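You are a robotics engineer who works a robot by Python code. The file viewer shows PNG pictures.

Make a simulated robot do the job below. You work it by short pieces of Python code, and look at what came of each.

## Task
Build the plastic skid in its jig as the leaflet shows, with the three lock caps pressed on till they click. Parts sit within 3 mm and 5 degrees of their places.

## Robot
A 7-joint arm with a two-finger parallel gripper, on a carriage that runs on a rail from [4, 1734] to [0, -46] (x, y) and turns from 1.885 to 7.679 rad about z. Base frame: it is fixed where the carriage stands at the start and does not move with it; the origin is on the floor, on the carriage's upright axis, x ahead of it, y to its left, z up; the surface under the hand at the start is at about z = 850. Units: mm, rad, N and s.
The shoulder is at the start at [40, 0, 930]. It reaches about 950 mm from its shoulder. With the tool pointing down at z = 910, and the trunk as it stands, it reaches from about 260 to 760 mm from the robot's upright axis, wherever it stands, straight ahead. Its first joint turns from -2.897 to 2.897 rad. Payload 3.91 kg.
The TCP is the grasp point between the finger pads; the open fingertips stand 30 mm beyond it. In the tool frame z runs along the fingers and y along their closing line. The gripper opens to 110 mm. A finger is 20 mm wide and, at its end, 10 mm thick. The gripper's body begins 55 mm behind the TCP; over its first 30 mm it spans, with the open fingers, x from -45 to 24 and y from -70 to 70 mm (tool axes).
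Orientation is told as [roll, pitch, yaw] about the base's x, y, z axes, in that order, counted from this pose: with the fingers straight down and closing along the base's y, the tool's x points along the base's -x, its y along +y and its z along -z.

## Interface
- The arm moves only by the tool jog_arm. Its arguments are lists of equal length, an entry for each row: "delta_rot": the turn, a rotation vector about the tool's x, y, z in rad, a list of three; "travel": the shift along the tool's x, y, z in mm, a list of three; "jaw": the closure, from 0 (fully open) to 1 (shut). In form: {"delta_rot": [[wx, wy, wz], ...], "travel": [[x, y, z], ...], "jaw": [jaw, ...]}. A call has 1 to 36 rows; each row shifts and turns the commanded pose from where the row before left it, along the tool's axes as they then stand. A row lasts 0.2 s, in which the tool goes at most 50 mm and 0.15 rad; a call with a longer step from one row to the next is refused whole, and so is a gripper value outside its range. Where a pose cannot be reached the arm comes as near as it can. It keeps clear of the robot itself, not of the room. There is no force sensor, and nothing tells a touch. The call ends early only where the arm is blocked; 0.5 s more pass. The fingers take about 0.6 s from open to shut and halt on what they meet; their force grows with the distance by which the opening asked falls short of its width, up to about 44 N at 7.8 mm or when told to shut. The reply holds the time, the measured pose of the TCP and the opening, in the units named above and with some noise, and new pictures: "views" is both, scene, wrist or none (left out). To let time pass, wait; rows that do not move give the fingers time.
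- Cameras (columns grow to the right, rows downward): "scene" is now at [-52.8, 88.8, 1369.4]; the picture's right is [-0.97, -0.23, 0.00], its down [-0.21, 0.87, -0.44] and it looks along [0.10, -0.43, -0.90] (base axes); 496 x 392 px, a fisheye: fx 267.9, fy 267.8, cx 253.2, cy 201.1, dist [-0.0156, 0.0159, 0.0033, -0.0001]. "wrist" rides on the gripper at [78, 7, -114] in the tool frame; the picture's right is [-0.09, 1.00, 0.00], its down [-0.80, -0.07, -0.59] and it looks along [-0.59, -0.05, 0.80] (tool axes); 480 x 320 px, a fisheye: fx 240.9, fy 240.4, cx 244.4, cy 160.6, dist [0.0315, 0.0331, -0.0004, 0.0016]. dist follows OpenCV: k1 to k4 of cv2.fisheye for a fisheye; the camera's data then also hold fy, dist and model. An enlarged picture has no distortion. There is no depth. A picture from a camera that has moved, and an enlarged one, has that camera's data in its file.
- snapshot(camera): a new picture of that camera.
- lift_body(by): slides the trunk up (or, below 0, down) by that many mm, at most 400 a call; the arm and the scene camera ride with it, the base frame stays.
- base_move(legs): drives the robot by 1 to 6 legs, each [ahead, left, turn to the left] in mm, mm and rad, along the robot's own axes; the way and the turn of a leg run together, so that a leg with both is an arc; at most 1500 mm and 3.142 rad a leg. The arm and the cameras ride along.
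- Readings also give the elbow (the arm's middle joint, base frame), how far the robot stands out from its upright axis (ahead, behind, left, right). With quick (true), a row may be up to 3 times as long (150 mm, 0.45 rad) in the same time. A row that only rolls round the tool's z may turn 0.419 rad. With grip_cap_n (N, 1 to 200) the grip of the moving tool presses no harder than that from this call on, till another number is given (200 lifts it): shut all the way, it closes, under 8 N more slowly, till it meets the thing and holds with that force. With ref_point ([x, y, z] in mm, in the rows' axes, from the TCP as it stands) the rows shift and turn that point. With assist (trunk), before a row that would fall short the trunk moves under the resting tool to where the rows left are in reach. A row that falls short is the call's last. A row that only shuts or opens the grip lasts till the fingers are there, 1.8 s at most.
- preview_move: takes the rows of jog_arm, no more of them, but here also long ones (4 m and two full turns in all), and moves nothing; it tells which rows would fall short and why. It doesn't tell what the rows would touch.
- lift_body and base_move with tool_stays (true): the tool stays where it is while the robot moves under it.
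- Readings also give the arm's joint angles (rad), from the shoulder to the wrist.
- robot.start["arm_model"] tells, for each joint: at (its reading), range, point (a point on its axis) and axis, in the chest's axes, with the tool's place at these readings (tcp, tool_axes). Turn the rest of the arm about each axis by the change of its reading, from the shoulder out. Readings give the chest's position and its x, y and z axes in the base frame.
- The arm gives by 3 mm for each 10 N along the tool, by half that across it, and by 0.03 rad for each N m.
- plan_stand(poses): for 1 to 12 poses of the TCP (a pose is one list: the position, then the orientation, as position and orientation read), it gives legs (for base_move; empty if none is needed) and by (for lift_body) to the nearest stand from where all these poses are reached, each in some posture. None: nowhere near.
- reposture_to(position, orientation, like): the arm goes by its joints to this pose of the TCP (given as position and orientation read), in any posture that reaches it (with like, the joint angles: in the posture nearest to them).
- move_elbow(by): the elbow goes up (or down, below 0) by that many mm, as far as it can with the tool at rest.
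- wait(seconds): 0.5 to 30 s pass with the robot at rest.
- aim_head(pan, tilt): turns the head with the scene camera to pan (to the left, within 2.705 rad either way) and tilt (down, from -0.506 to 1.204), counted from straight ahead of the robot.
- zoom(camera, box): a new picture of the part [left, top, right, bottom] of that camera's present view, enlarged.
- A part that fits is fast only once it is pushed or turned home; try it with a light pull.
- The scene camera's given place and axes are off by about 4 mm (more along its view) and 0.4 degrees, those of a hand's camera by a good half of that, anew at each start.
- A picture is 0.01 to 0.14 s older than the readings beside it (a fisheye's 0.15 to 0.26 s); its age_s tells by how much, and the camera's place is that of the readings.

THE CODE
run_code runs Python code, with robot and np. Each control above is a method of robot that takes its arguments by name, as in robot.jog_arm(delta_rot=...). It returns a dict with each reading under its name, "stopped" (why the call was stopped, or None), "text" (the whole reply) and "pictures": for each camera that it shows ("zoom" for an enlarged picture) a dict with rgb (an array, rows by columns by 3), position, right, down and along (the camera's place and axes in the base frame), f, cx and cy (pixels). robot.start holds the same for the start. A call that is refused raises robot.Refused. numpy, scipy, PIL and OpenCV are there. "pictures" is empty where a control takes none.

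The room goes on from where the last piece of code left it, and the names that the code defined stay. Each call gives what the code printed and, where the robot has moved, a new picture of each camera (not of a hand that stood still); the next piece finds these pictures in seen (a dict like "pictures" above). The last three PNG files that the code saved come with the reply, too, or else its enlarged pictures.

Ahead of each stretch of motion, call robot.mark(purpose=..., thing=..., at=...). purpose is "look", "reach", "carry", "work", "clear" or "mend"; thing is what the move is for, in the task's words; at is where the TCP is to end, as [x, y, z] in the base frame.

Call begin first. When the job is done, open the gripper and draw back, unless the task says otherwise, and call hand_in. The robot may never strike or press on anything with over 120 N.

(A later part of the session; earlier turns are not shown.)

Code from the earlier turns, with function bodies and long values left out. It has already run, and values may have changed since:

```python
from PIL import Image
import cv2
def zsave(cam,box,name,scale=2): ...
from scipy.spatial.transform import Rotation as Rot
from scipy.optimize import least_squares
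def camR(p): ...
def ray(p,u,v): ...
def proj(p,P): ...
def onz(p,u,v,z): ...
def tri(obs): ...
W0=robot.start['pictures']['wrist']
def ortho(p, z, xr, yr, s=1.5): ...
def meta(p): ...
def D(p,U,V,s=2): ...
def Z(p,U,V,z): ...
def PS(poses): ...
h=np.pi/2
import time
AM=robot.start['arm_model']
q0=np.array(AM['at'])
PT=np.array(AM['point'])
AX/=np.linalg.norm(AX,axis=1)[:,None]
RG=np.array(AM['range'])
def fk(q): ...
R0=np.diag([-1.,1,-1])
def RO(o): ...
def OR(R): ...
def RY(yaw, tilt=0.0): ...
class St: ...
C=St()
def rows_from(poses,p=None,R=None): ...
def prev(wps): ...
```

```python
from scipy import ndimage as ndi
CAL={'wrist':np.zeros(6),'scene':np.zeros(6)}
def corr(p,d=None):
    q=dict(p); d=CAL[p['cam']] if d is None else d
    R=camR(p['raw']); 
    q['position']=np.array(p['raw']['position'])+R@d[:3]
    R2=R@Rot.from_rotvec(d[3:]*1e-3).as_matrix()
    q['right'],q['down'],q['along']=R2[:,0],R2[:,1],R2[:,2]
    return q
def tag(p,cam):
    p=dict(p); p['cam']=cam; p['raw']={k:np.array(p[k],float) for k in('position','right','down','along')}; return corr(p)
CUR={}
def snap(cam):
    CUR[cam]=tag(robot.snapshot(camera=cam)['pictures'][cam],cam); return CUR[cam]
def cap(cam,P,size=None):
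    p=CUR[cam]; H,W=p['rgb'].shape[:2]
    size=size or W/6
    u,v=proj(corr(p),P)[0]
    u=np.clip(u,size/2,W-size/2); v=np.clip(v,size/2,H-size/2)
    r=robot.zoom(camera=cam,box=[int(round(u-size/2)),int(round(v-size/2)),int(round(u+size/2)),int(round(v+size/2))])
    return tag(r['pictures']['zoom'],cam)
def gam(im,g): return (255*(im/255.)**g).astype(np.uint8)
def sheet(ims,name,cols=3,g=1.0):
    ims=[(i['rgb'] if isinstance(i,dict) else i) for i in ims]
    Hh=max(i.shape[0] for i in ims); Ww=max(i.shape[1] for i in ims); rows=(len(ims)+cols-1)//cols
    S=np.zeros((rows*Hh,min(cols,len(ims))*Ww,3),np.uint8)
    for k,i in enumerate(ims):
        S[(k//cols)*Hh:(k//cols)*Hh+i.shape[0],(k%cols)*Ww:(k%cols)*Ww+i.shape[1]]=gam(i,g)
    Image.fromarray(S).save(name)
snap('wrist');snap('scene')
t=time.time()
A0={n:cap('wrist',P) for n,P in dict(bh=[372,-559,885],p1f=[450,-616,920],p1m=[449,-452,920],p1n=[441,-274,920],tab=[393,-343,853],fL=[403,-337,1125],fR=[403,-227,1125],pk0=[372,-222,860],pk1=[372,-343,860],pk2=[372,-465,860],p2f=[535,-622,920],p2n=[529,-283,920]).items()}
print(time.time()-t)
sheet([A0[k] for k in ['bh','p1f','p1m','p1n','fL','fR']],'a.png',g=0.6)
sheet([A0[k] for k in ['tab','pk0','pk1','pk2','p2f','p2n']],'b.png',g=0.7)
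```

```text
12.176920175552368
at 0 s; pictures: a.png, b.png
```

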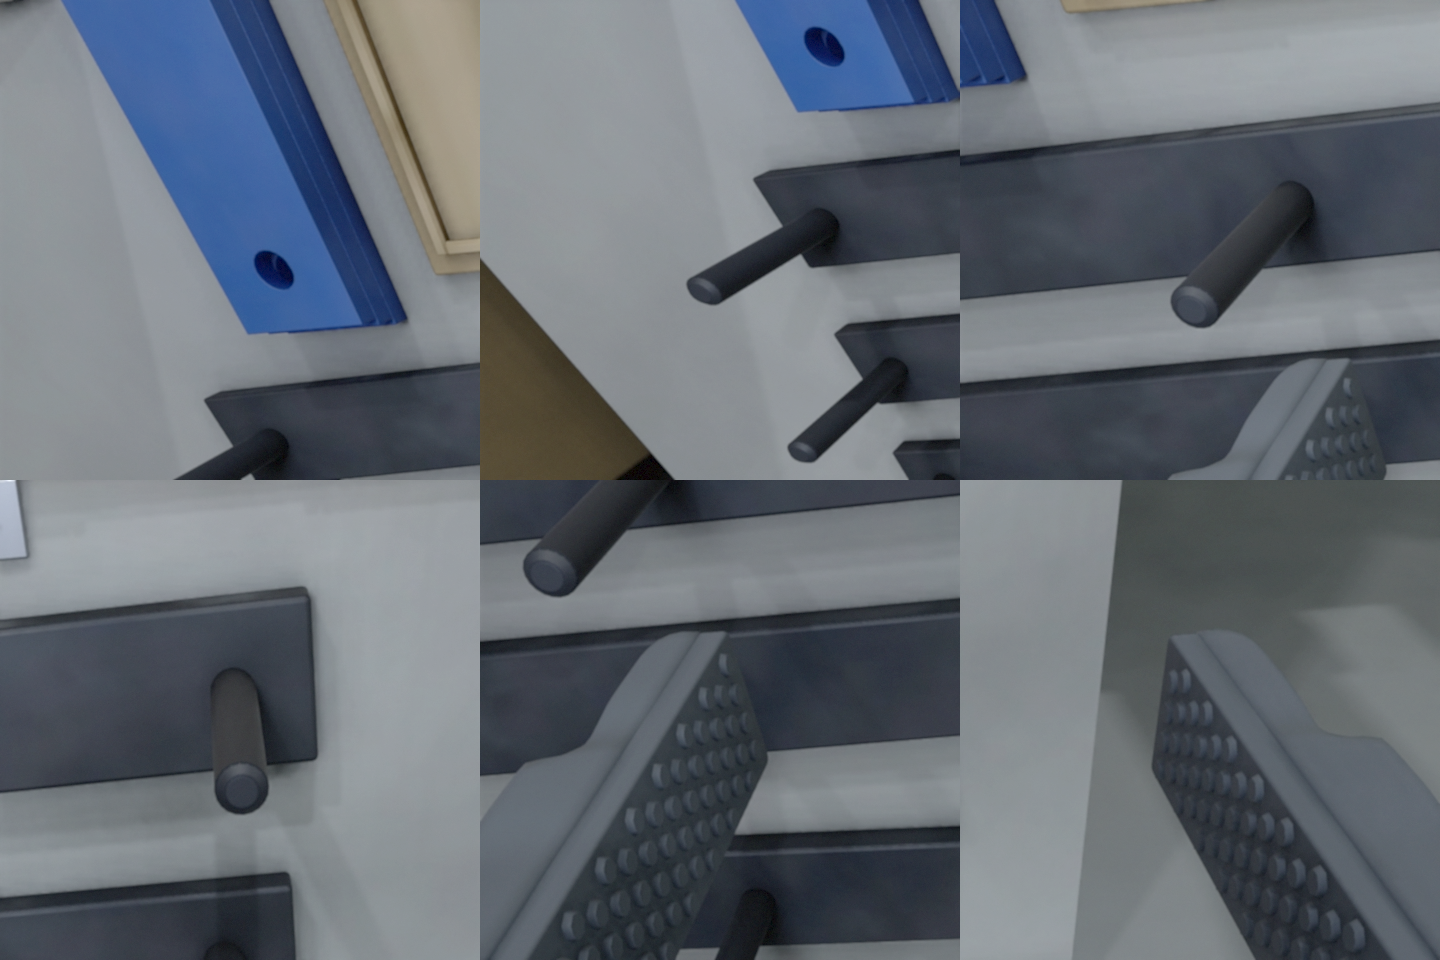

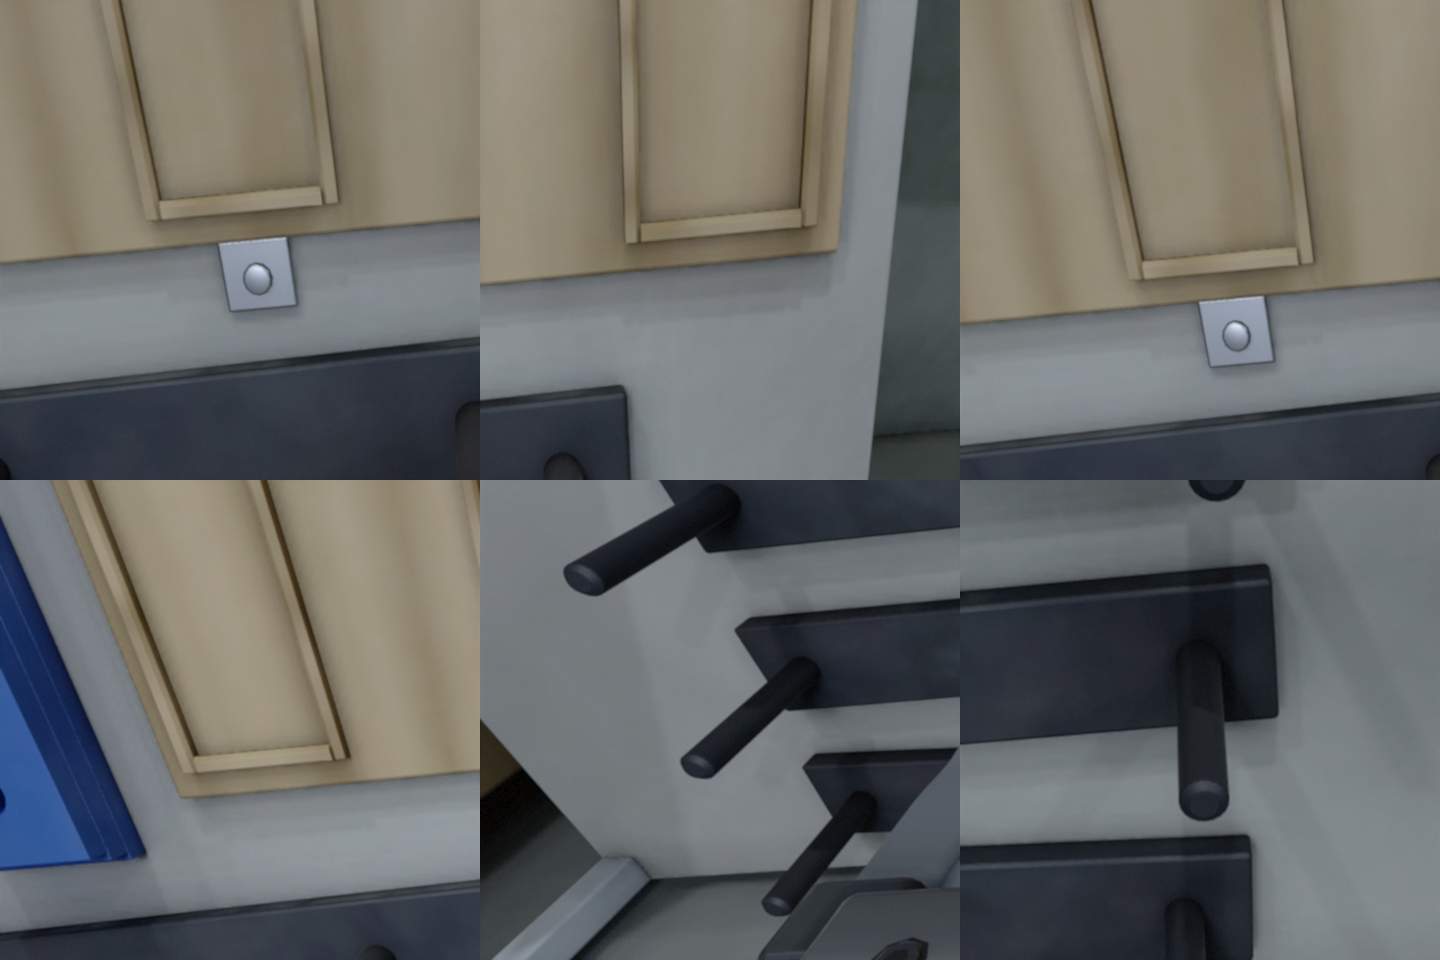

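```python
def toolpt(p,u,v,z,P=None,R=None):
    P=np.array(C.last['position']) if P is None else P; R=RO(C.last['orientation']) if R is None else R
    o=R.T@(np.array(p['position'])-P); d=R.T@ray(p,u,v); return o+d*(z-o[2])/d[2]
for k,u,v in [('fL',246,152),('fL',287,280),('fR',209,158),('fR',193,290)]: print(k,toolpt(A0[k],u,v,30))
OBS=[]
def ob(name,p,u,v): OBS.append((name,{k:x for k,x in p.items() if k!='rgb'},u,v))
ob('bh_L',A0['bh'],273.5,269.5); ob('r1f',A0['p1f'],223,292); ob('r1m',A0['p1m'],233,308); ob('r1n',A0['p1n'],241,311)
ob('r2f',A0['p2f'],217,289); ob('r2n',A0['p2n'],244,322); ob('r3f',A0['p2f'],295,427); ob('tabL',A0['tab'],257.5,278.5)
# pin bases for verticality
for n,k,tip,base in [('r1f','p1f',(223,292),(338,226)),('r1m','p1m',(233,308),(332,202)),('r1n','p1n',(241,311),(233,213))]:
    b=onz(A0[k],*base,862); 
    print(n,'base',b,[onz(A0[k],*tip,z) for z in (945,950,955,960)])
print('runner corners',onz(A0['p1n'],308,117,862),onz(A0['p1n'],318,279,862),onz(A0['p1f'],274,180,862),onz(A0['p1f'],329,267,862),onz(A0['p1n'],305,108,850))
print('pk0 outer',onz(A0['pk0'],146,243,862),onz(A0['pk0'],336,226,862),'inner',onz(A0['pk0'],161,224,857),onz(A0['pk0'],320,209,857))
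print('pk1 outer',onz(A0['pk1'],169,279,862),onz(A0['pk1'],353,263,862),'inner',onz(A0['pk1'],183,261,857),onz(A0['pk1'],336,247,857))
print('pk2 outer',onz(A0['pk2'],183,292,862),onz(A0['pk2'],349,278,862),'inner',onz(A0['pk2'],196,276,857),onz(A0['pk2'],329,265,857))
print('pin dia',np.linalg.norm(onz(A0['p1n'],215,306,947)-onz(A0['p1n'],268,306,947)))
```

```text
fL [  9.65 -55.73  30.  ]
fL [ -9.61 -55.84  30.  ]
fR [ 9.3  55.39 30.  ]
fR [-9.79 55.62 30.  ]
r1f base [ 456.14 -630.32  862.  ] [array([ 453.05, -623.5 ,  945.  ]), array([ 451.02, -617.98,  950.  ]), array([ 448.99, -612.47,  955.  ]), array([ 446.96, -606.95,  960.  ])]
r1m base [ 451.41 -450.49  862.  ] [array([ 454.44, -454.9 ,  945.  ]), array([ 452.39, -452.06,  950.  ]), array([ 450.34, -449.22,  955.  ]), array([ 448.28, -446.38,  960.  ])]
r1n base [ 448.23 -273.7   862.  ] [array([ 447.12, -273.79,  945.  ]), array([ 445.19, -273.82,  950.  ]), array([ 443.25, -273.85,  955.  ]), array([ 441.31, -273.89,  960.  ])]
runner corners [ 422.5 -250.   862. ] [ 471.01 -248.44  862.  ] [ 430.27 -648.56  862.  ] [ 477.71 -648.37  862.  ] [ 422.8  -250.03  850.  ]
pk0 outer [ 376.1  -248.09  862.  ] [ 376.64 -186.92  862.  ] inner [ 371.73 -242.69  857.  ] [ 372.   -191.31  857.  ]
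pk1 outer [ 375.32 -373.77  862.  ] [ 375.99 -312.19  862.  ] inner [ 371.1  -369.05  857.  ] [ 371.49 -317.59  857.  ]
pk2 outer [ 374.71 -499.29  862.  ] [ 375.53 -436.07  862.  ] inner [ 370.52 -494.84  857.  ] [ 371.29 -443.99  857.  ]
pin dia 13.283139402194818
at 0 s; pictures: none, as the robot has not moved
```

```python
C.v=np.array([403.2,-282.0,1146.4,0,0,0,0.])   # commanded x,y,z,roll,pitch,yaw,jaw
def J(w): return 1-w/110.
def W(p,yaw=None,jaw=None,pitch=0.,roll=0.):
    return np.array([p[0],p[1],p[2],roll,pitch,np.nan if yaw is None else yaw,np.nan if jaw is None else jaw],float)
def plan(wps,blend=40,vmax=46,wmax=0.138,end=0.3,v0=None):
    V=[(C.v if v0 is None else v0).copy()]
    for w in wps:
        w=np.array(w,float); m=np.isnan(w); w[m]=V[-1][m]; V.append(w)
    V=np.array(V); n=len(V)
    L=[max(np.linalg.norm(V[i+1,:3]-V[i,:3]),np.linalg.norm(V[i+1,3:6]-V[i,3:6])*100,1e-3) for i in range(n-1)]
    bl=blend if hasattr(blend,'__len__') else [blend]*(n-2)
    pts=[V[0]]; 
    for i in range(1,n-1):
        a=V[i]+(V[i-1]-V[i])*min(bl[i-1]/L[i-1],.5 if i>1 else .9); b=V[i]+(V[i+1]-V[i])*min(bl[i-1]/L[i],.5 if i<n-2 else .9)
        s=pts[-1]; pts+= [s+(a-s)*t for t in np.linspace(0,1,60)[1:]]
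        pts+=[(1-t)**2*a+2*t*(1-t)*V[i]+t*t*b for t in np.linspace(0,1,40)[1:]]
    s=pts[-1]; pts+=[s+(V[-1]-s)*t for t in np.linspace(0,1,60)[1:]]
    pts=np.array(pts); d=np.diff(pts,axis=0)
    c=np.maximum(np.linalg.norm(d[:,:3],axis=1)/vmax,np.linalg.norm(d[:,3:6],axis=1)/wmax)+1e-9
    S=np.r_[0,np.cumsum(c)]; T=S[-1]
    N=1
    while True:
        w=np.minimum(1,np.minimum(0.5+0.5*np.arange(N),end+0.35*np.arange(N)[::-1]))
        if w.sum()>=T-1e-6: break
        N+=1
    ss=np.cumsum(w)/w.sum()*T
    return np.stack([np.interp(ss,S,pts[:,k]) for k in range(7)],1)
def torows(vs,v0=None):
    v0=C.v if v0 is None else v0
    return rows_from([(v[:3],RO(v[3:6]),v[6]) for v in vs],p=v0[:3],R=RO(v0[3:6]))
LOG=[]
def run(vs,check=True,**kw):
    vs=np.array(vs); assert len(vs)<=36,len(vs)
    rows=torows(vs)
    if check:
        t=robot.preview_move(**rows)['text']
        if 'every row is in reach' not in t and 'assist' not in kw: raise Exception(t)
    r=robot.jog_arm(**rows,**kw); C.v=vs[-1].copy(); C.last=r; LOG.append((C.v.copy(),{k:x for k,x in r.items() if k!='pictures'}))
    e=np.array(r['position'])-C.v[:3]; eo=Rot.from_matrix(RO(r['orientation'])@RO(C.v[3:6]).T).as_rotvec()
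    print(f"t={r['clock']} rows={len(vs)} pos={r['position']} err={e.round(1)} eo(mrad)={(eo*1e3).round(0)} w={r['gripper_width']} q={r['joint angles']} stop={r['stopped']}")
    if r['stopped']: raise Exception(r['text'])
    return r
def go(wps,blend=40,vmax=46,end=0.3,after=(),**kw):
    vs=list(plan(wps,blend=blend,vmax=vmax,end=end))
    for j in after:
        v=vs[-1].copy(); v[6]=j; vs.append(v)
    return run(vs,**kw)
robot.mark(purpose='reach',thing='first black runner',at=[451,-451,940])
r=go([W([451,-451,1030],yaw=0.022,jaw=J(44))])
print(r['text'])
```

```text
t=1.8 rows=7 pos=[450.5, -452.9, 1031.1] err=[-0.5 -1.9  1.1] eo(mrad)=[ 1. -4.  1.] w=43.8 q=[0.754, 0.614, -0.154, 1.019, 0.091, 1.513, -0.906] stop=None
clock: 1.8
position: [450.5, -452.9, 1031.1]
orientation: [0.001, -0.004, 0.023]
gripper_width: 43.8
joint angles: [0.754, 0.614, -0.154, 1.019, 0.091, 1.513, -0.906]
elbow: [217.0, -175.4, 1219.4]
joints allow a turn about the tool's z of: [4.189, -2.269]
trunk travel left (down, up): [-375.0, 215.0]
robot x, y, heading: [2.1, -0.9, 0.0]
stands out: [505.0, 209.0, 1944.0, 509.0]
chest position: [1.0, -0.7, 930.1]
chest axes: [[1.0, 0.0, 0.0001], [0.0, 1.0, 0.0], [-0.0001, 0.0, 1.0]]
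head pan, tilt: [-1.335, 1.11]
at 2 s; pictures: scene, wrist
```

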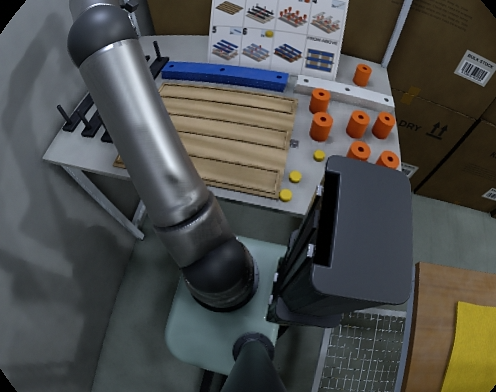

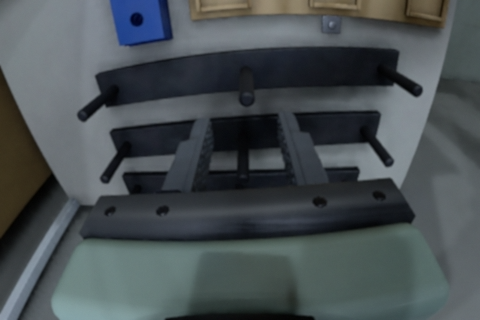

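```python
snap('wrist'); print(CUR['wrist']['position'], np.array(r['position'])+RO(r['orientation'])@np.array([78,7,-114]))
A1={n:cap('wrist',P) for n,P in dict(bh=[372,-559,885],p1f=[455,-630,920],p1m=[451,-451,920],p1n=[448,-274,915],tab=[393,-343,853],p2f=[542,-636,915],p2m=[537,-458,930],p2n=[535,-283,915],p3f=[625,-645,915],p3m=[620,-465,945],pk0=[372,-222,860],pk2=[372,-465,860]).items()}
sheet([A1[k] for k in ['bh','p1f','p1m','p1n','tab','p2f']],'a.png',g=0.6)
sheet([A1[k] for k in ['p2m','p2n','p3f','p3m','pk0','pk2']],'b.png',g=0.6)
```

```text
[ 371.2 -448.4 1145.5] [ 371.91 -447.82 1144.79]
at 2 s; pictures: a.png, b.png
```

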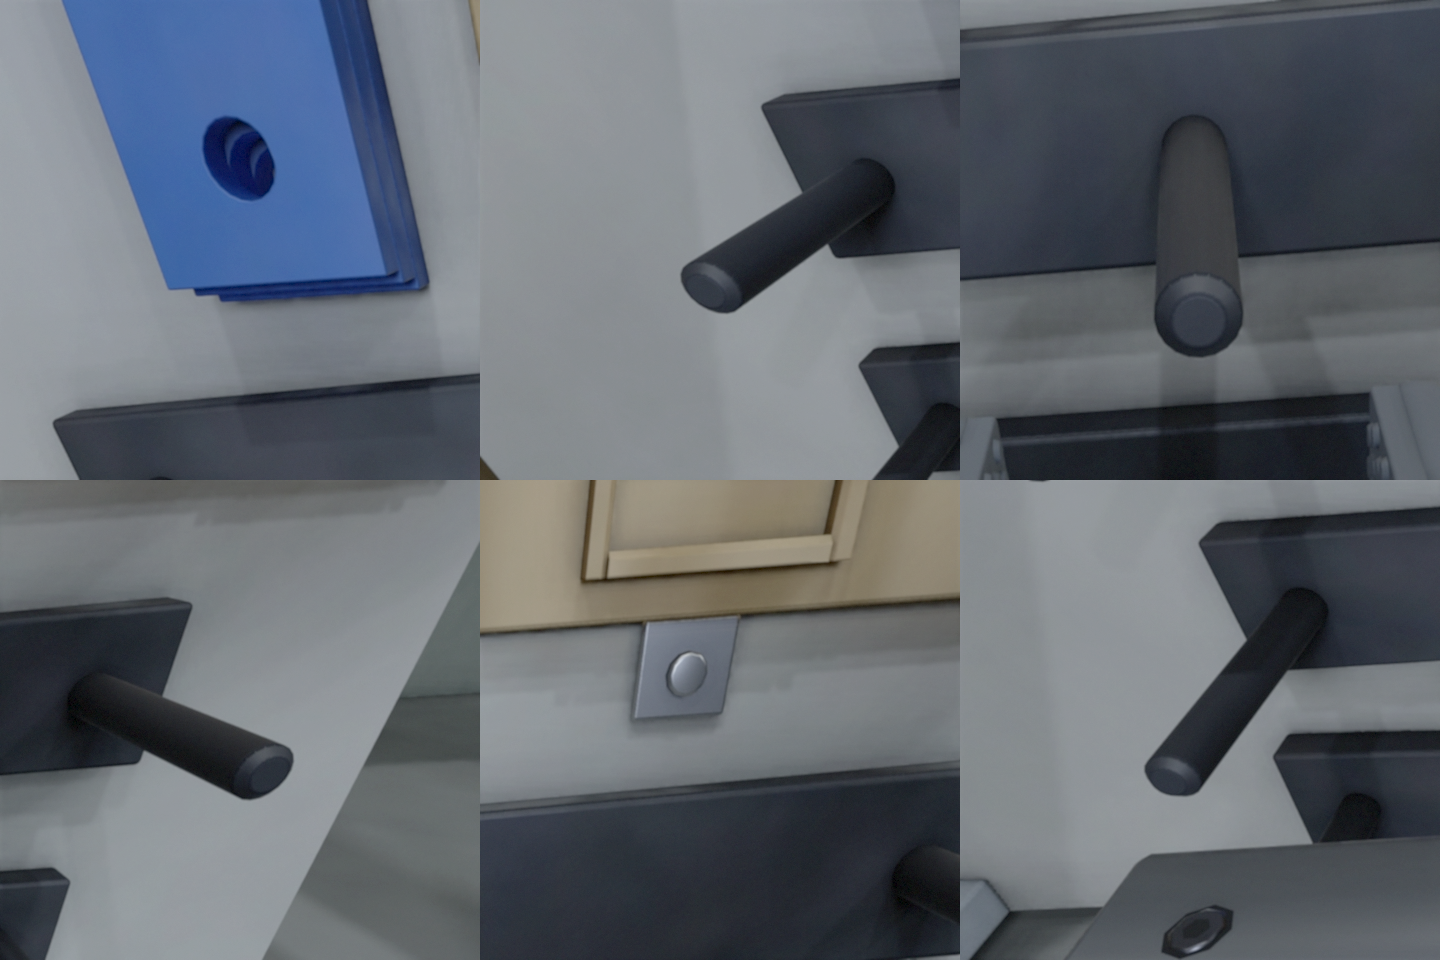

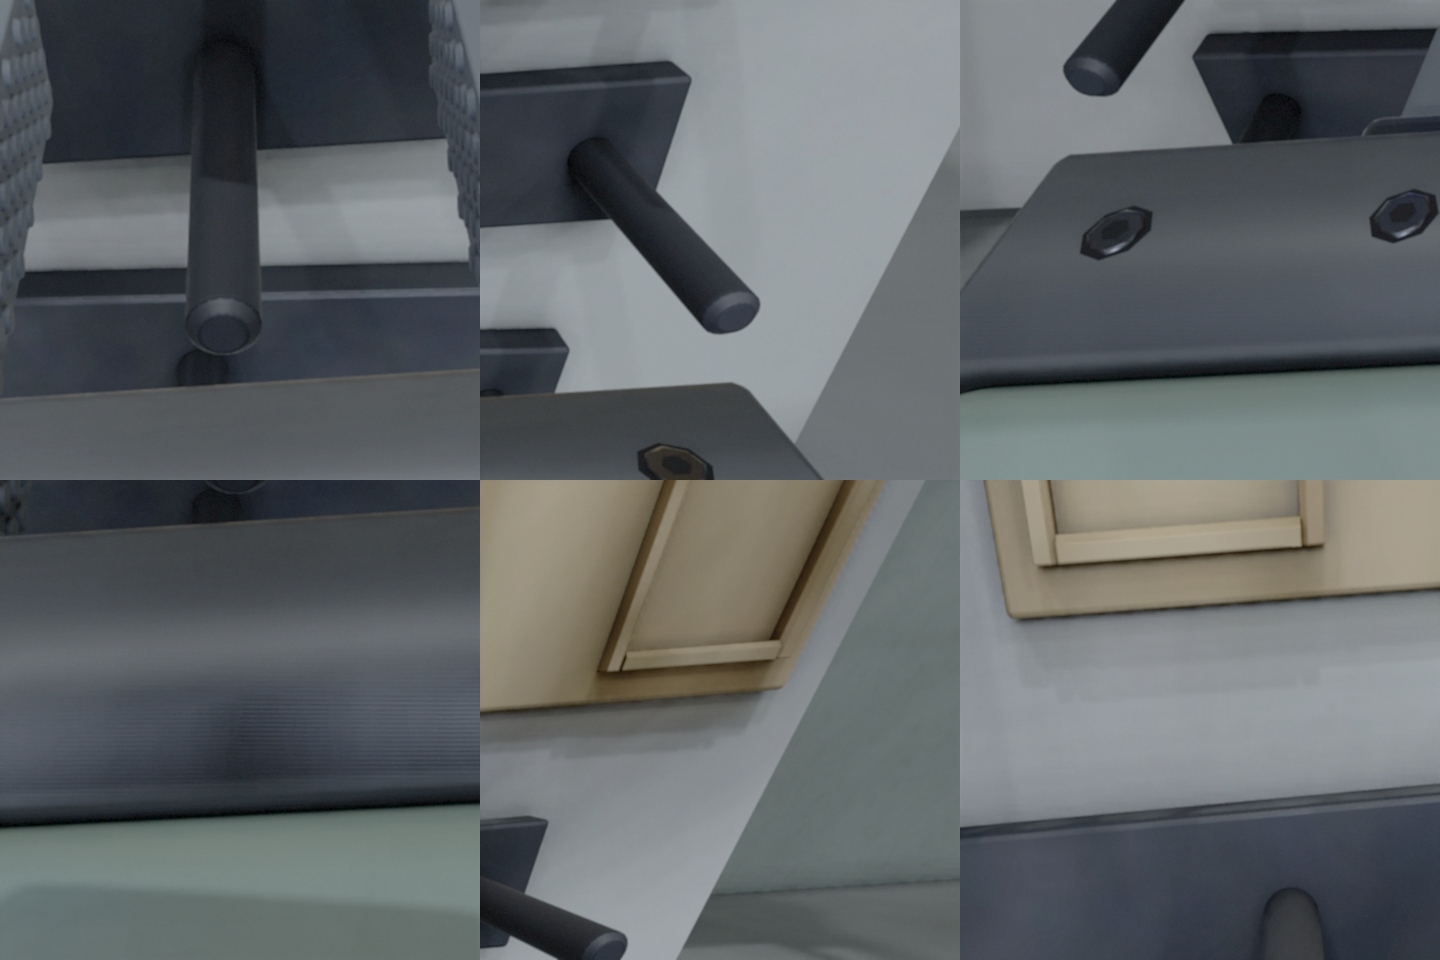

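```python
ob('bh_L',A1['bh'],239,158); ob('r1f',A1['p1f'],226,291); ob('r1m',A1['p1m'],238.5,321); ob('r1n',A1['p1n'],268,294)
ob('r2f',A1['p2f'],210,300); ob('r2n',A1['p2n'],253,316); ob('r2m',A1['p2m'],223,332); ob('tabL',A1['tab'],206.5,194)
ob('jigFL',A0['pk2'],181,318); ob('jigFL',A1['pk2'],51,137)
ob('jigNL',A0['pk0'],357,250); ob('jigNL',A1['pk0'],301,207)
ob('pk0a',A0['pk0'],146,243); ob('pk0a',A1['pk0'],128,191)
ob('pk1b',A0['tab'],338,203); ob('pk1b',A1['tab'],371,78)
ob('pk1a',A0['tab'],146,220); ob('pk1a',A1['tab'],106,100)
ob('pk2a',A0['pk2'],183,292); ob('pk2a',A1['pk2'],76,85)
ob('pk2b',A0['pk2'],349,278); ob('pk2b',A1['pk2'],364,64)
def T(name,cam=None):
    return tri([(corr(p),u,v) for n,p,u,v in OBS if n==name and (cam is None or p['cam']==cam)])
for n in ['bh_L','r1f','r1m','r1n','r2f','r2n','tabL','jigFL','jigNL','pk0a','pk1a','pk1b','pk2a','pk2b']:
    X,e=T(n); print(n,X,np.round(e,2))
print(onz(A1['p2m'],223,332,954))
```

```text
bh_L [ 371.6  -563.76  881.48] [0.46 0.46]
r1f [ 456.41 -633.92  935.37] [0.51 0.51]
r1m [ 451.62 -451.61  950.62] [0.48 0.48]
r1n [ 448.55 -273.76  939.23] [0.75 0.75]
r2f [ 549.71 -645.47  933.5 ] [0.55 0.55]
r2n [ 541.75 -282.91  938.2 ] [0.67 0.67]
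tabL [ 397.81 -344.22  845.55] [0.51 0.51]
jigFL [ 384.29 -510.16  851.5 ] [0.5 0.5]
jigNL [ 385.84 -175.89  846.17] [0.61 0.61]
pk0a [ 376.57 -247.65  854.48] [0.5 0.5]
pk1a [ 375.91 -375.32  855.66] [0.34 0.34]
pk1b [ 376.18 -312.84  855.42] [0.7 0.7]
pk2a [ 374.96 -501.57  858.07] [0.25 0.25]
pk2b [ 375.96 -439.99  852.73] [0.77 0.77]
[ 539.4  -460.93  954.  ]
at 2 s; pictures: none, as the robot has not moved
```

```python
def vid(p): return (p['cam'],)+tuple(np.round(p['raw']['position'],1))
def zgroup(n):
    if n[0]=='r' and len(n)==3 and n[1].isdigit(): return 'pinm' if n[2]=='m' else 'pino'
    if n.startswith('pk'): return 'rim'
    if n.startswith('jig'): return 'jig'
    if n.startswith('bh_'): return 'bh'
    if n.startswith('wh_'): return 'wh'
    if n.startswith('tab'): return 'tab'
    if n.startswith('sp'): return 'sp'
    if n.startswith('cap'): return 'cap'
    return n
TOBS=[]
def tob(P,p,u,v,sig=0.7):
    TOBS.append((np.array(P,float),p,u,v,sig))
def BA(sv=(0.35,1.0),px=1.0,verbose=True,extra=None):
    names=sorted({o[0] for o in OBS}); views=sorted({vid(o[1]) for o in OBS}); groups=sorted({zgroup(n) for n in names})
    X0={}; 
    for n in names:
        oo=[o for o in OBS if o[0]==n]
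        if len({vid(o[1]) for o in oo})>1: X0[n]=T(n)[0]
    zg={g:np.mean([X0[n][2] for n in X0 if zgroup(n)==g] or [ZDEF.get(g,850)]) for g in groups}
    for n in names:
        o=[o for o in OBS if o[0]==n][0]; X0[n]=onz(corr(o[1]),o[2],o[3],zg[zgroup(n)])
    x0=np.r_[CAL['wrist'],CAL['scene'],np.zeros(6*len(views)),[zg[g] for g in groups],np.ravel([X0[n][:2] for n in names])]
    nv=12+6*len(views); ng=nv+len(groups)
    RR=[camR(o[1]['raw']) for o in OBS]
    def unpack(x): return {n:np.r_[x[ng+2*i:ng+2*i+2],x[nv+groups.index(zgroup(n))]] for i,n in enumerate(names)}
    def f(x):
        X=unpack(x); res=[]
        for (n,p,u,v),R in zip(OBS,RR):
            k=views.index(vid(p)); d=(x[:6] if p['cam']=='wrist' else x[6:12])+x[12+6*k:18+6*k]
            c=(X[n]-p['raw']['position'])@R-d[:3]; w=d[3:]*1e-3; c=c-np.cross(w,c)+0.5*np.cross(w,np.cross(w,c))
            res+=[(p['cx']+p['f']*c[0]/c[2]-u)/px,(p['cy']+p['f']*c[1]/c[2]-v)/px]
        res+=list(x[:3]/1.5)+list(x[3:6]/3)+list(x[6:9]/4)+list(x[9:12]/6)
        res+=list((x[12:nv].reshape(-1,6)/np.repeat(sv,3)).ravel())
        res+=[(x[nv+i]-zg[g])/50 for i,g in enumerate(groups)]
        if extra: res+=list(extra(X,x))
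        return np.array(res)
    s=least_squares(f,x0,loss='soft_l1',f_scale=2.)
    x=s.x; cov=np.linalg.inv(s.jac.T@s.jac); sd=np.sqrt(np.diag(cov))
    CAL['wrist']=x[:6].copy(); CAL['scene']=x[6:12].copy(); X=unpack(x)
    if verbose:
        print('wrist',x[:6],'sd',sd[:6]); print('scene',x[6:12],'sd',sd[6:12])
        for k,v in enumerate(views): print(v[0],np.array(v[1:]),x[12+6*k:18+6*k])
        print({g:(round(float(x[nv+i]),1),round(float(sd[nv+i]),1)) for i,g in enumerate(groups)})
        r=f(x)[:2*len(OBS)].reshape(-1,2); print('rms px',np.sqrt((r**2).mean())*px,'worst',[(OBS[i][0],OBS[i][1]['cam'],r[i].round(1)) for i in np.argsort(-np.linalg.norm(r,axis=1))[:4]])
    global VIEWD
    VIEWD={v:x[12+6*k:18+6*k].copy() for k,v in enumerate(views)}
    return X
ZDEF={}
X=BA()
for n in X: print(n,X[n])
```

```text
wrist [-0.08 -0.01 -0.    0.2  -0.34  3.11] sd [1.5  1.5  1.5  2.59 1.95 2.7 ]
scene [ 0. -0.  0.  0. -0.  0.] sd [4. 4. 4. 6. 6. 6.]
wrist [ 325.  -275.9 1260.2] [ 0.02 -0.26 -0.01  0.15 -0.47  0.16]
wrist [ 371.2 -448.4 1145.5] [-0.02  0.26  0.01 -0.13  0.43  0.15]
{'bh': (879.3, 2.6), 'jig': (847.6, 2.1), 'pinm': (950.7, 1.8), 'pino': (939.1, 1.8), 'rim': (855.1, 1.9), 'tab': (845.6, 2.0)}
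rms px 0.7457528705605344 worst [('pk2b', 'wrist', array([-3.2,  0.1])), ('pk2a', 'wrist', array([2. , 0.6])), ('jigFL', 'wrist', array([ 1.8, -0.6])), ('r1n', 'wrist', array([ 0.8, -1.1]))]
bh_L [ 371.08 -564.45  879.32]
jigFL [ 384.06 -510.86  847.63]
jigNL [ 386.22 -176.03  847.63]
pk0a [ 376.79 -247.35  855.14]
pk1a [ 375.88 -374.85  855.14]
pk1b [ 376.17 -312.26  855.14]
pk2a [ 374.75 -501.9   855.14]
pk2b [ 375.47 -439.56  855.14]
r1f [ 453.98 -630.01  939.1 ]
r1m [ 451.29 -451.54  950.68]
r1n [ 448.77 -273.52  939.1 ]
r2f [ 544.09 -639.56  939.1 ]
r2m [ 542.61 -461.32  950.68]
r2n [ 541.37 -283.41  939.1 ]
r3f [ 630.69 -651.9   939.1 ]
tabL [ 397.8  -343.82  845.58]
at 2 s; pictures: none, as the robot has not moved
```

```python
robot.mark(purpose='reach',thing='first black runner',at=[451.3,-451.5,930])
r=go([W([451.3,-451.3,985],yaw=0.0146,jaw=J(36)),W([451.3,-451.3,930])],blend=20,vmax=40)
```

```text
t=3.3 rows=5 pos=[452.0, -449.6, 928.7] err=[ 0.7  1.7 -1.3] eo(mrad)=[ 1. -1. -3.] w=35.8 q=[0.742, 0.642, -0.148, 1.258, 0.096, 1.246, -0.904] stop=None
at 3 s; pictures: scene, wrist
```

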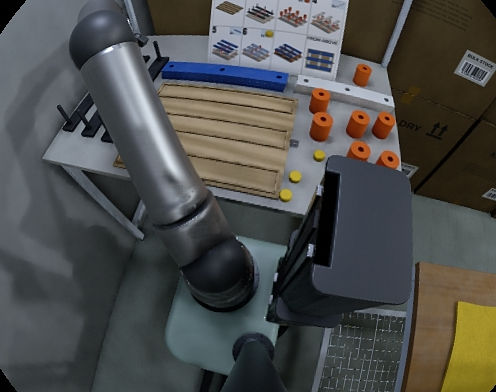

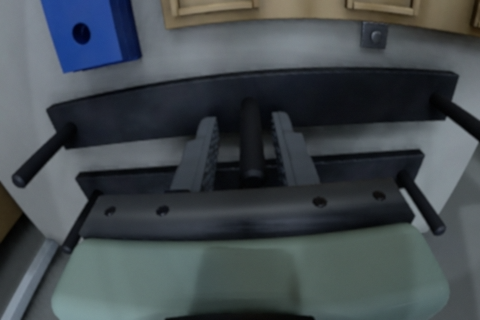

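```python
def camoff(r):
    snap('wrist'); R=RO(r['orientation']); return R.T@(CUR['wrist']['raw']['position']-np.array(r['position'])), Rot.from_matrix(camR(CUR['wrist']['raw'])@(R@RC0).T).as_rotvec()*1e3
RC0=RO(robot.start['orientation']).T@camR(W0)
print(camoff(r))
A2={n:cap('wrist',P) for n,P in dict(bh=X['bh_L'],p1f=X['r1f'],p1m=X['r1m'],tab=X['tabL'],p2f=X['r2f'],p2n=X['r2n'],pk1=X['pk1b'],pk2=X['pk2b'],jig=X['jigFL']).items()}
def mark(p,Ps,col=(255,0,0),g=0.6):
    im=gam(p['rgb'],g).copy()
    for u,v in proj(corr(p),Ps):
        if np.isfinite(u) and abs(u)<5000 and abs(v)<5000: cv2.circle(im,(int(round(u*16)),int(round(v*16))),24,col,-1,cv2.LINE_AA,4)
    return im
allX=lambda: np.array(list(X.values()))
sheet([mark(A2[k],allX()) for k in A2],'a.png')
```

```text
(array([  80.15,    3.98, -113.68]), array([ 0.24, -2.54, -0.24]))
at 3 s; pictures: a.png
```

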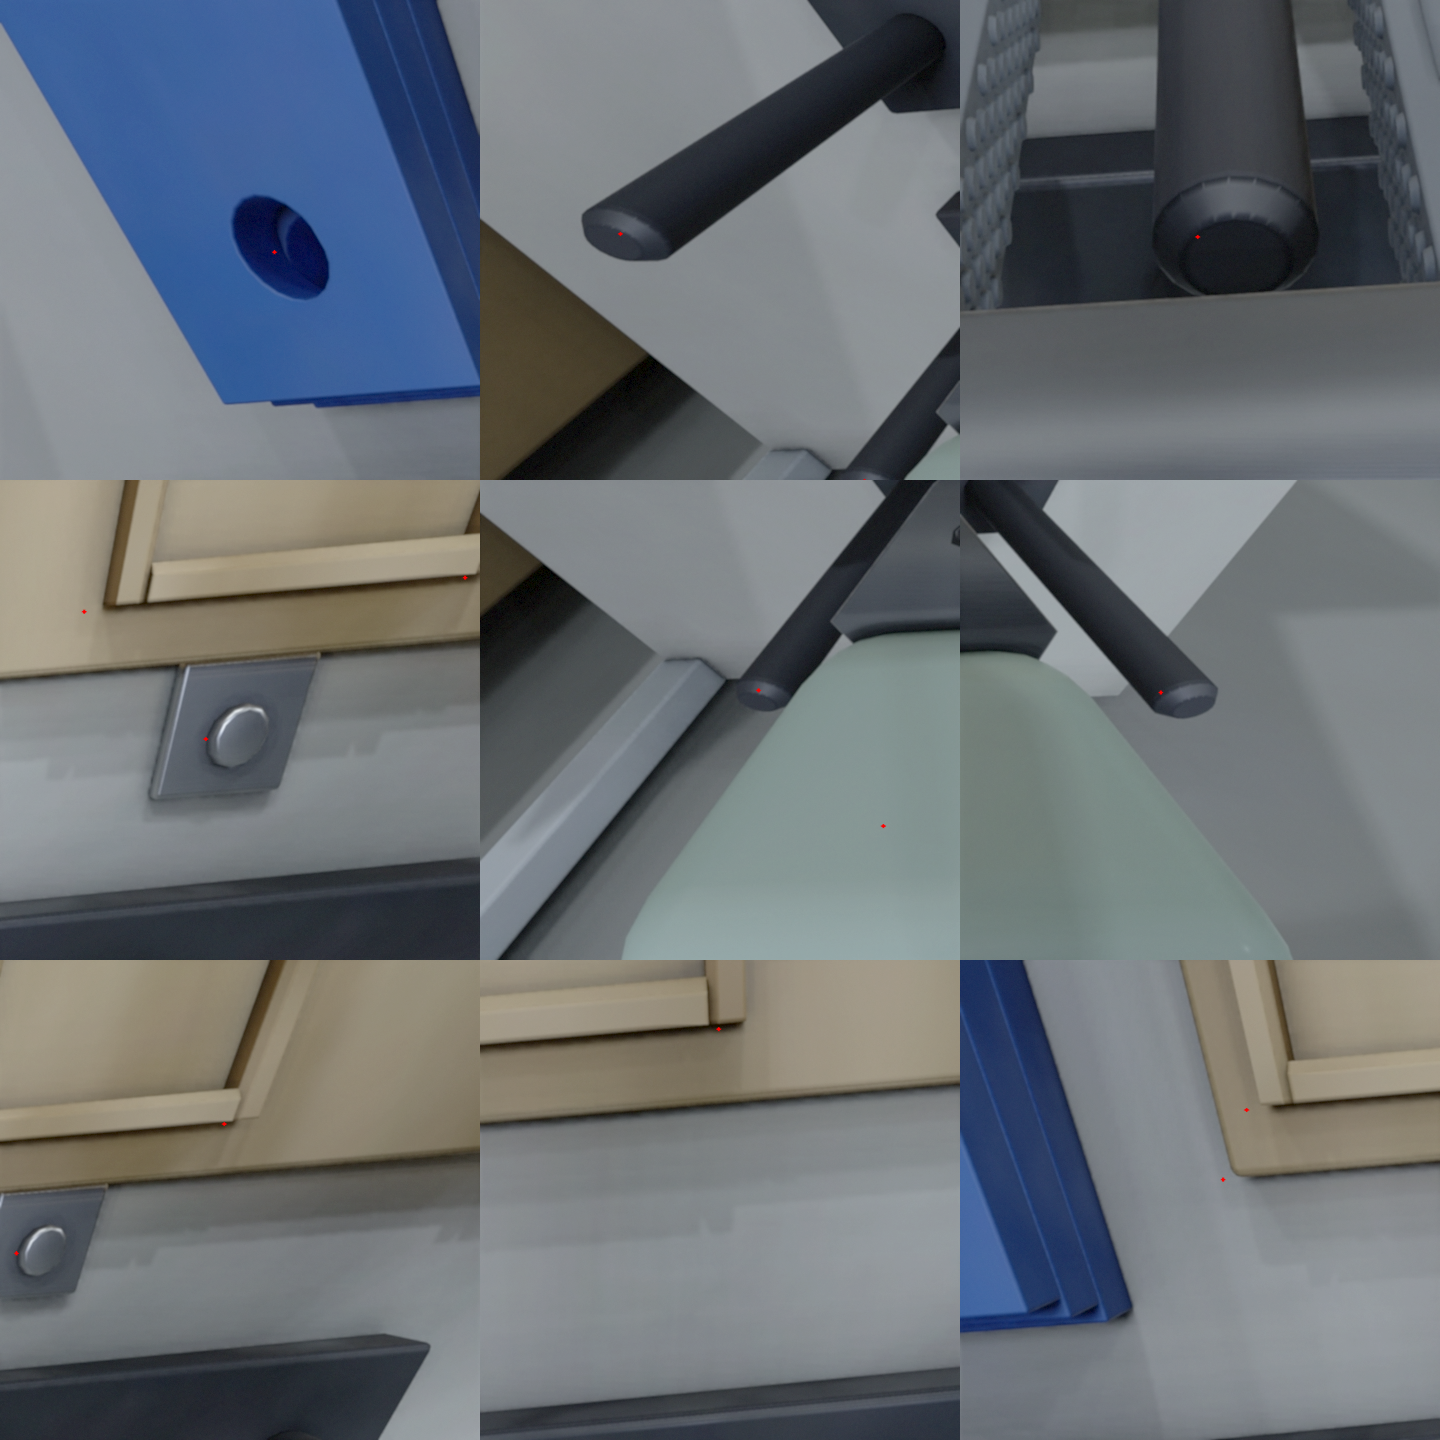

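```python
ob('bh_L',A2['bh'],280.5,247); ob('r1f',A2['p1f'],132.5,241); ob('r1m',A2['p1m'],276,255); ob('tabL',A2['tab'],240,255)
ob('r2f',A2['p2f'],279,222); ob('r2n',A2['p2n'],228,227); ob('pk1a',A2['tab'],117,125); ob('pk1b',A2['pk1'],260,157); ob('pk2b',A2['pk2'],265,61); ob('pk2a',A2['jig'],302,144); ob('jigFL',A2['jig'],275,215)
X=BA(sv=(1.5,3))
for n in X: print(n,X[n])
print(meta(seen['wrist'])); print(meta(CUR['wrist'])['raw'],CUR['wrist']['age_s']); print(r['text'])
```

```text
wrist [-0.01  0.    0.02 -0.88  0.86  1.23] sd [1.5  1.5  1.5  2.58 2.36 2.71]
scene [ 0.  0.  0.  0. -0. -0.] sd [4. 4. 4. 6. 6. 6.]
wrist [ 325.  -275.9 1260.2] [-0.25 -0.96  0.22 -1.37 -0.86  0.74]
wrist [ 371.2 -448.4 1145.5] [ 1.43  0.95 -1.33  0.26  2.54  1.75]
wrist [ 371.7 -446.7 1042.3] [-1.13  0.01  1.08  0.21 -0.64 -1.24]
{'bh': (882.5, 2.9), 'jig': (854.3, 3.0), 'pinm': (954.3, 2.3), 'pino': (943.9, 2.4), 'rim': (861.1, 2.8), 'tab': (852.2, 2.9)}
rms px 0.7357194096733602 worst [('pk2b', 'wrist', array([-4.2,  0.2])), ('pk2a', 'wrist', array([1.7, 0.9])), ('r2f', 'wrist', array([0.7, 1.4])), ('pk1b', 'wrist', array([ 0.2, -1.4]))]
bh_L [ 371.5  -561.4   882.54]
jigFL [ 384.09 -507.52  854.33]
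jigNL [ 385.57 -177.94  854.33]
pk0a [ 376.44 -247.94  861.08]
pk1a [ 375.82 -373.63  861.08]
pk1b [ 375.9  -311.9   861.08]
pk2a [ 375.   -498.74  861.08]
pk2b [ 375.49 -437.59  861.08]
r1f [ 452.78 -624.63  943.86]
r1m [ 450.4  -449.29  954.32]
r1n [ 447.32 -273.69  943.86]
r2f [ 541.83 -633.91  943.86]
r2m [ 540.88 -458.81  954.32]
r2n [ 538.81 -283.34  943.86]
r3f [ 627.4  -646.49  943.86]
tabL [ 397.2  -342.96  852.18]
{'position': array([ 371.7, -446.7, 1042.3]), 'right': array([0.07, 1.  , 0.  ]), 'down': array([ 0.8 , -0.06,  0.6 ]), 'along': array([ 0.6 , -0.04, -0.8 ]), 'f': 240.9, 'cx': 244.4, 'cy': 160.6, 'fy': 240.4, 'dist': array([ 0.03,  0.03, -0.  ,  0.  ]), 'model': 'fisheye', 'age_s': 0.232}
{'position': array([ 371.7, -446.7, 1042.3]), 'right': array([0.07, 1.  , 0.  ]), 'down': array([ 0.8 , -0.06,  0.6 ]), 'along': array([ 0.6 , -0.04, -0.8 ])} 0.232
clock: 3.3
position: [452.0, -449.6, 928.7]
orientation: [0.001, -0.001, 0.012]
gripper_width: 35.8
joint angles: [0.742, 0.642, -0.148, 1.258, 0.096, 1.246, -0.904]
elbow: [223.3, -174.9, 1209.5]
joints allow a turn about the tool's z of: [4.363, -2.443]
trunk travel left (down, up): [-375.0, 215.0]
robot x, y, heading: [2.1, -0.9, 0.0]
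stands out: [506.0, 209.0, 1944.0, 507.0]
chest position: [1.0, -0.6, 930.1]
chest axes: [[1.0, 0.0, 0.0], [0.0, 1.0, -0.0001], [0.0, 0.0001, 1.0]]
head pan, tilt: [-1.335, 1.11]
at 3 s; pictures: none, as the robot has not moved
```

```python
def grip(j,**kw):
    v=C.v.copy(); v[6]=j; return run([v],check=False,**kw)
r=grip(1.0)
print(camoff(r),CUR['wrist']['raw']['position'])
r=robot.wait(seconds=0.5); print(r['clock'],r['position'],r['orientation'],r['gripper_width'],r['joint angles'],r['chest position']); print(camoff(r),CUR['wrist']['raw']['position'])
```

```text
t=3.8 rows=1 pos=[449.9, -450.8, 927.6] err=[-1.4  0.5 -2.4] eo(mrad)=[-1. -2. -1.] w=13.4 q=[0.744, 0.641, -0.148, 1.26, 0.096, 1.246, -0.906] stop=None
(array([  77.19,    6.17, -115.86]), array([ 2.1 , -0.14, -1.34])) [ 372.4 -445.6 1043.3]
4.3 [450.0, -450.8, 927.6] [-0.001, -0.003, 0.012] 13.4 [0.744, 0.641, -0.148, 1.26, 0.096, 1.246, -0.906] [1.0, -0.7, 930.1]
(array([  76.98,    6.11, -115.94]), array([2.11, 0.81, 0.45])) [ 372.6 -445.5 1043.3]
at 4 s; pictures: scene, wrist
```

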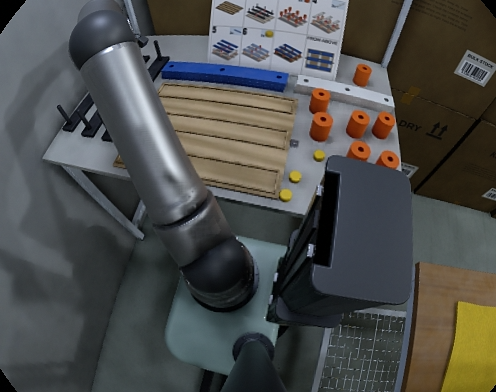

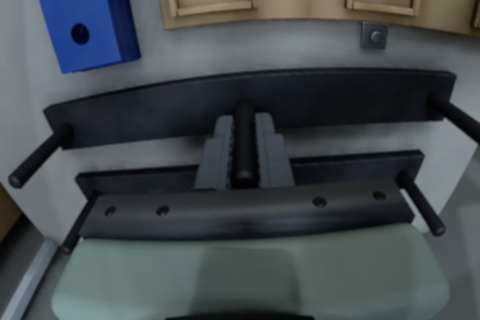

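```python
A3={n:cap('wrist',P) for n,P in dict(bh=X['bh_L'],p1f=X['r1f'],p1m=X['r1m'],tab=X['tabL'],p2f=X['r2f'],p2n=X['r2n'],pk1=X['pk1b'],pk2=X['pk2b'],jig=X['jigFL']).items()}
def track(p0,u,v,p1,half=30):
    # find the patch round (u,v) of p0 in p1 (nearly the same viewpoint), both pinhole zooms
    s=p1['f']/p0['f']
    g0=cv2.cvtColor(p0['rgb'],cv2.COLOR_RGB2GRAY).astype('f'); g1=cv2.cvtColor(p1['rgb'],cv2.COLOR_RGB2GRAY).astype('f')
    M=np.array([[1/s,0,u-half/s],[0,1/s,v-half/s]])
    t=cv2.warpAffine(g0,M,(2*half+1,2*half+1),flags=cv2.INTER_CUBIC|cv2.WARP_INVERSE_MAP,borderMode=cv2.BORDER_REPLICATE)
    c=cv2.matchTemplate(g1,t,cv2.TM_CCOEFF_NORMED)
    ue=(u-p0['cx'])*s+p1['cx']; ve=(v-p0['cy'])*s+p1['cy']
    yy,xx=np.mgrid[:c.shape[0],:c.shape[1]]; c2=np.where(np.hypot(xx+half-ue,yy+half-ve)<40,c,-1)
    j,i=np.unravel_index(c2.argmax(),c.shape)
    dx=0.5*(c[j,i-1]-c[j,i+1])/(c[j,i-1]-2*c[j,i]+c[j,i+1]); dy=0.5*(c[j-1,i]-c[j+1,i])/(c[j-1,i]-2*c[j,i]+c[j+1,i])
    return i+dx+half,j+dy+half,c[j,i],(i+dx+half-ue,j+dy+half-ve)
for n,k,u,v in [('bh_L','bh',280.5,247),('tabL','tab',240,255),('r2f','p2f',279,222),('r2n','p2n',228,227),('pk1a','tab',117,125),('pk1b','pk1',260,157),('pk2b','pk2',265,61),('pk2a','jig',302,144),('jigFL','jig',275,215),('r1f','p1f',132.5,241)]:
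    t=track(A2[k],u,v,A3[k],half=50 if n=='bh_L' else 30); print(n,np.round(t[:3],2),np.round(t[3],2),round(A3[k]['f']))
    if n!='r1f': ob(n,A3[k],t[0],t[1])
X=BA(sv=(1.2,2))
sheet([mark(A3[k],allX()) for k in ['p1f','p1m','tab']],'a.png')
```

```text
bh_L [279.91 249.45   1.  ] [-5.79  1.36] 710
tabL [222.91 258.73   0.99] [-1.34  1.31] 866
r2f [282.01 219.68   0.99] [-3.14  2.99] 714
r2n [216.79 225.33   1.  ] [0.56 3.63] 693
pk1a [101.28 130.62   0.99] [-1.77  1.29] 866
pk1b [243.85 162.68   0.99] [-0.04  0.84] 692
pk2b [255.41  62.81   1.  ] [-3.89  1.81] 1111
pk2a [292.39 144.93   0.99] [-4.66  1.72] 990
jigFL [265.4  216.03   0.99] [-4.64  1.75] 990
r1f [109.11 240.92   1.  ] [-24.23   4.52] 718
wrist [-0.01  0.02  0.03 -0.92  0.79  1.1 ] sd [1.5  1.5  1.5  2.46 2.11 2.56]
scene [-0. -0. -0. -0. -0.  0.] sd [4. 4. 4. 6. 6. 6.]
wrist [ 325.  -275.9 1260.2] [-0.4  -0.61  0.38 -0.75 -0.49  0.71]
wrist [ 371.2 -448.4 1145.5] [ 2.23  1.27 -1.77  0.62  2.73  1.66]
wrist [ 371.7 -446.7 1042.3] [-0.36  0.62  0.16  0.53 -0.31 -1.26]
wrist [ 372.6 -445.5 1043.3] [-0.96 -1.26  0.99 -0.83 -1.17 -0.55]
{'bh': (884.5, 2.3), 'jig': (856.4, 2.3), 'pinm': (955.8, 1.9), 'pino': (945.5, 1.9), 'rim': (863.1, 2.2), 'tab': (854.3, 2.3)}
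rms px 0.6883775117660558 worst [('pk2b', 'wrist', array([-4.2,  0.2])), ('pk2a', 'wrist', array([1.8, 0.9])), ('r2f', 'wrist', array([1. , 1.6])), ('pk1b', 'wrist', array([ 0.2, -1.5]))]
at 4 s; pictures: a.png
```

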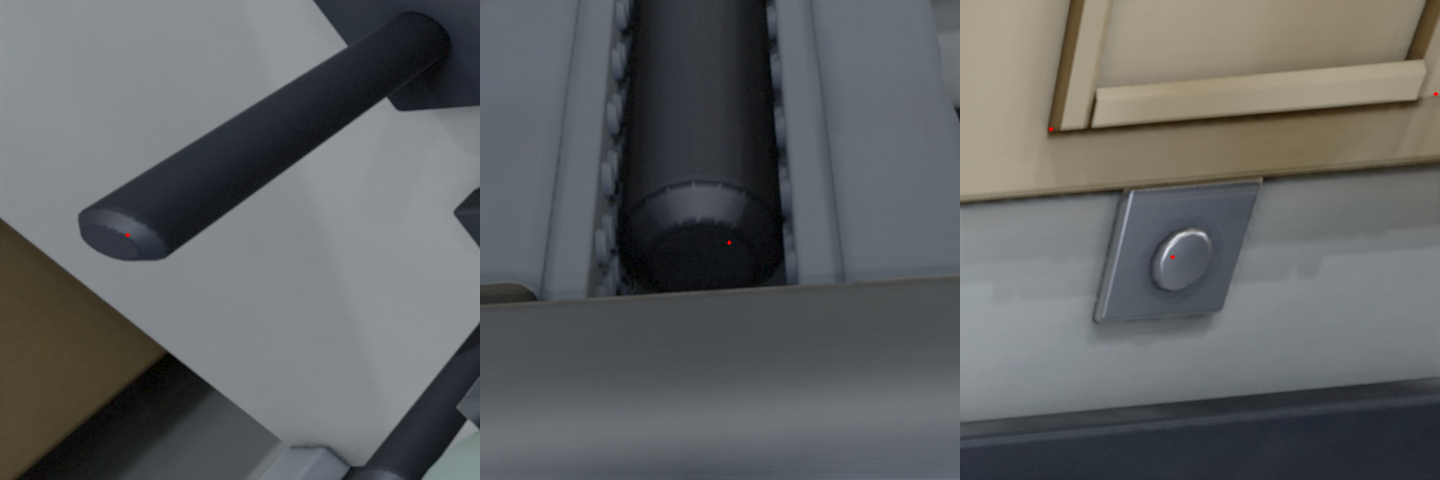

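```python
robot.mark(purpose='carry',thing='first black runner',at=[170,-216,936])
r=go([W([445,-448,1000]),W([170,-216,1000],yaw=-h-0.0057),W([170,-216,968])],blend=[45,25])
```

```text
t=7.8 rows=15 pos=[169.6, -214.6, 965.8] err=[-0.4  1.4 -2.2] eo(mrad)=[-0. -3. -1.] w=13.4 q=[0.695, -0.344, -0.267, 2.374, -0.096, 1.101, 0.674] stop=None
at 8 s; pictures: scene, wrist
```

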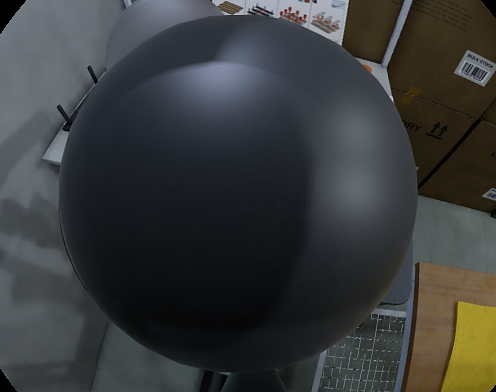

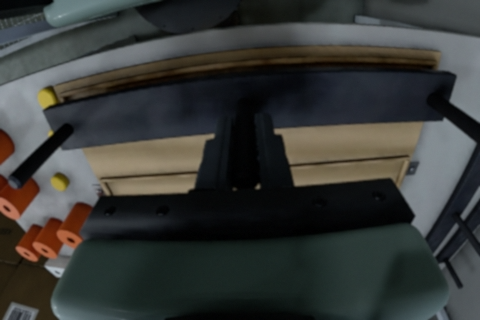

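```python
print(r['text'].split('\n')[5]); print(camoff(r))
B0={n:cap('wrist',P) for n,P in dict(L=[372,-195,870],Rr=[-32,-190,870],M=[170,-190,870],tabL=X['tabL'],tabR=[-57,-340,854],pinR=[-5,-215,980],cap3=[-119,-312,868],L2=[375,-240,880],R2=[-32,-240,880]).items()}
sheet([mark(B0[k],allX()) for k in B0],'a.png')
```

```text
elbow: [-38.8, 49.6, 1300.6]
(array([  75.34,    6.28, -114.98]), array([-0.42, -1.28, -0.45]))
at 8 s; pictures: a.png
```

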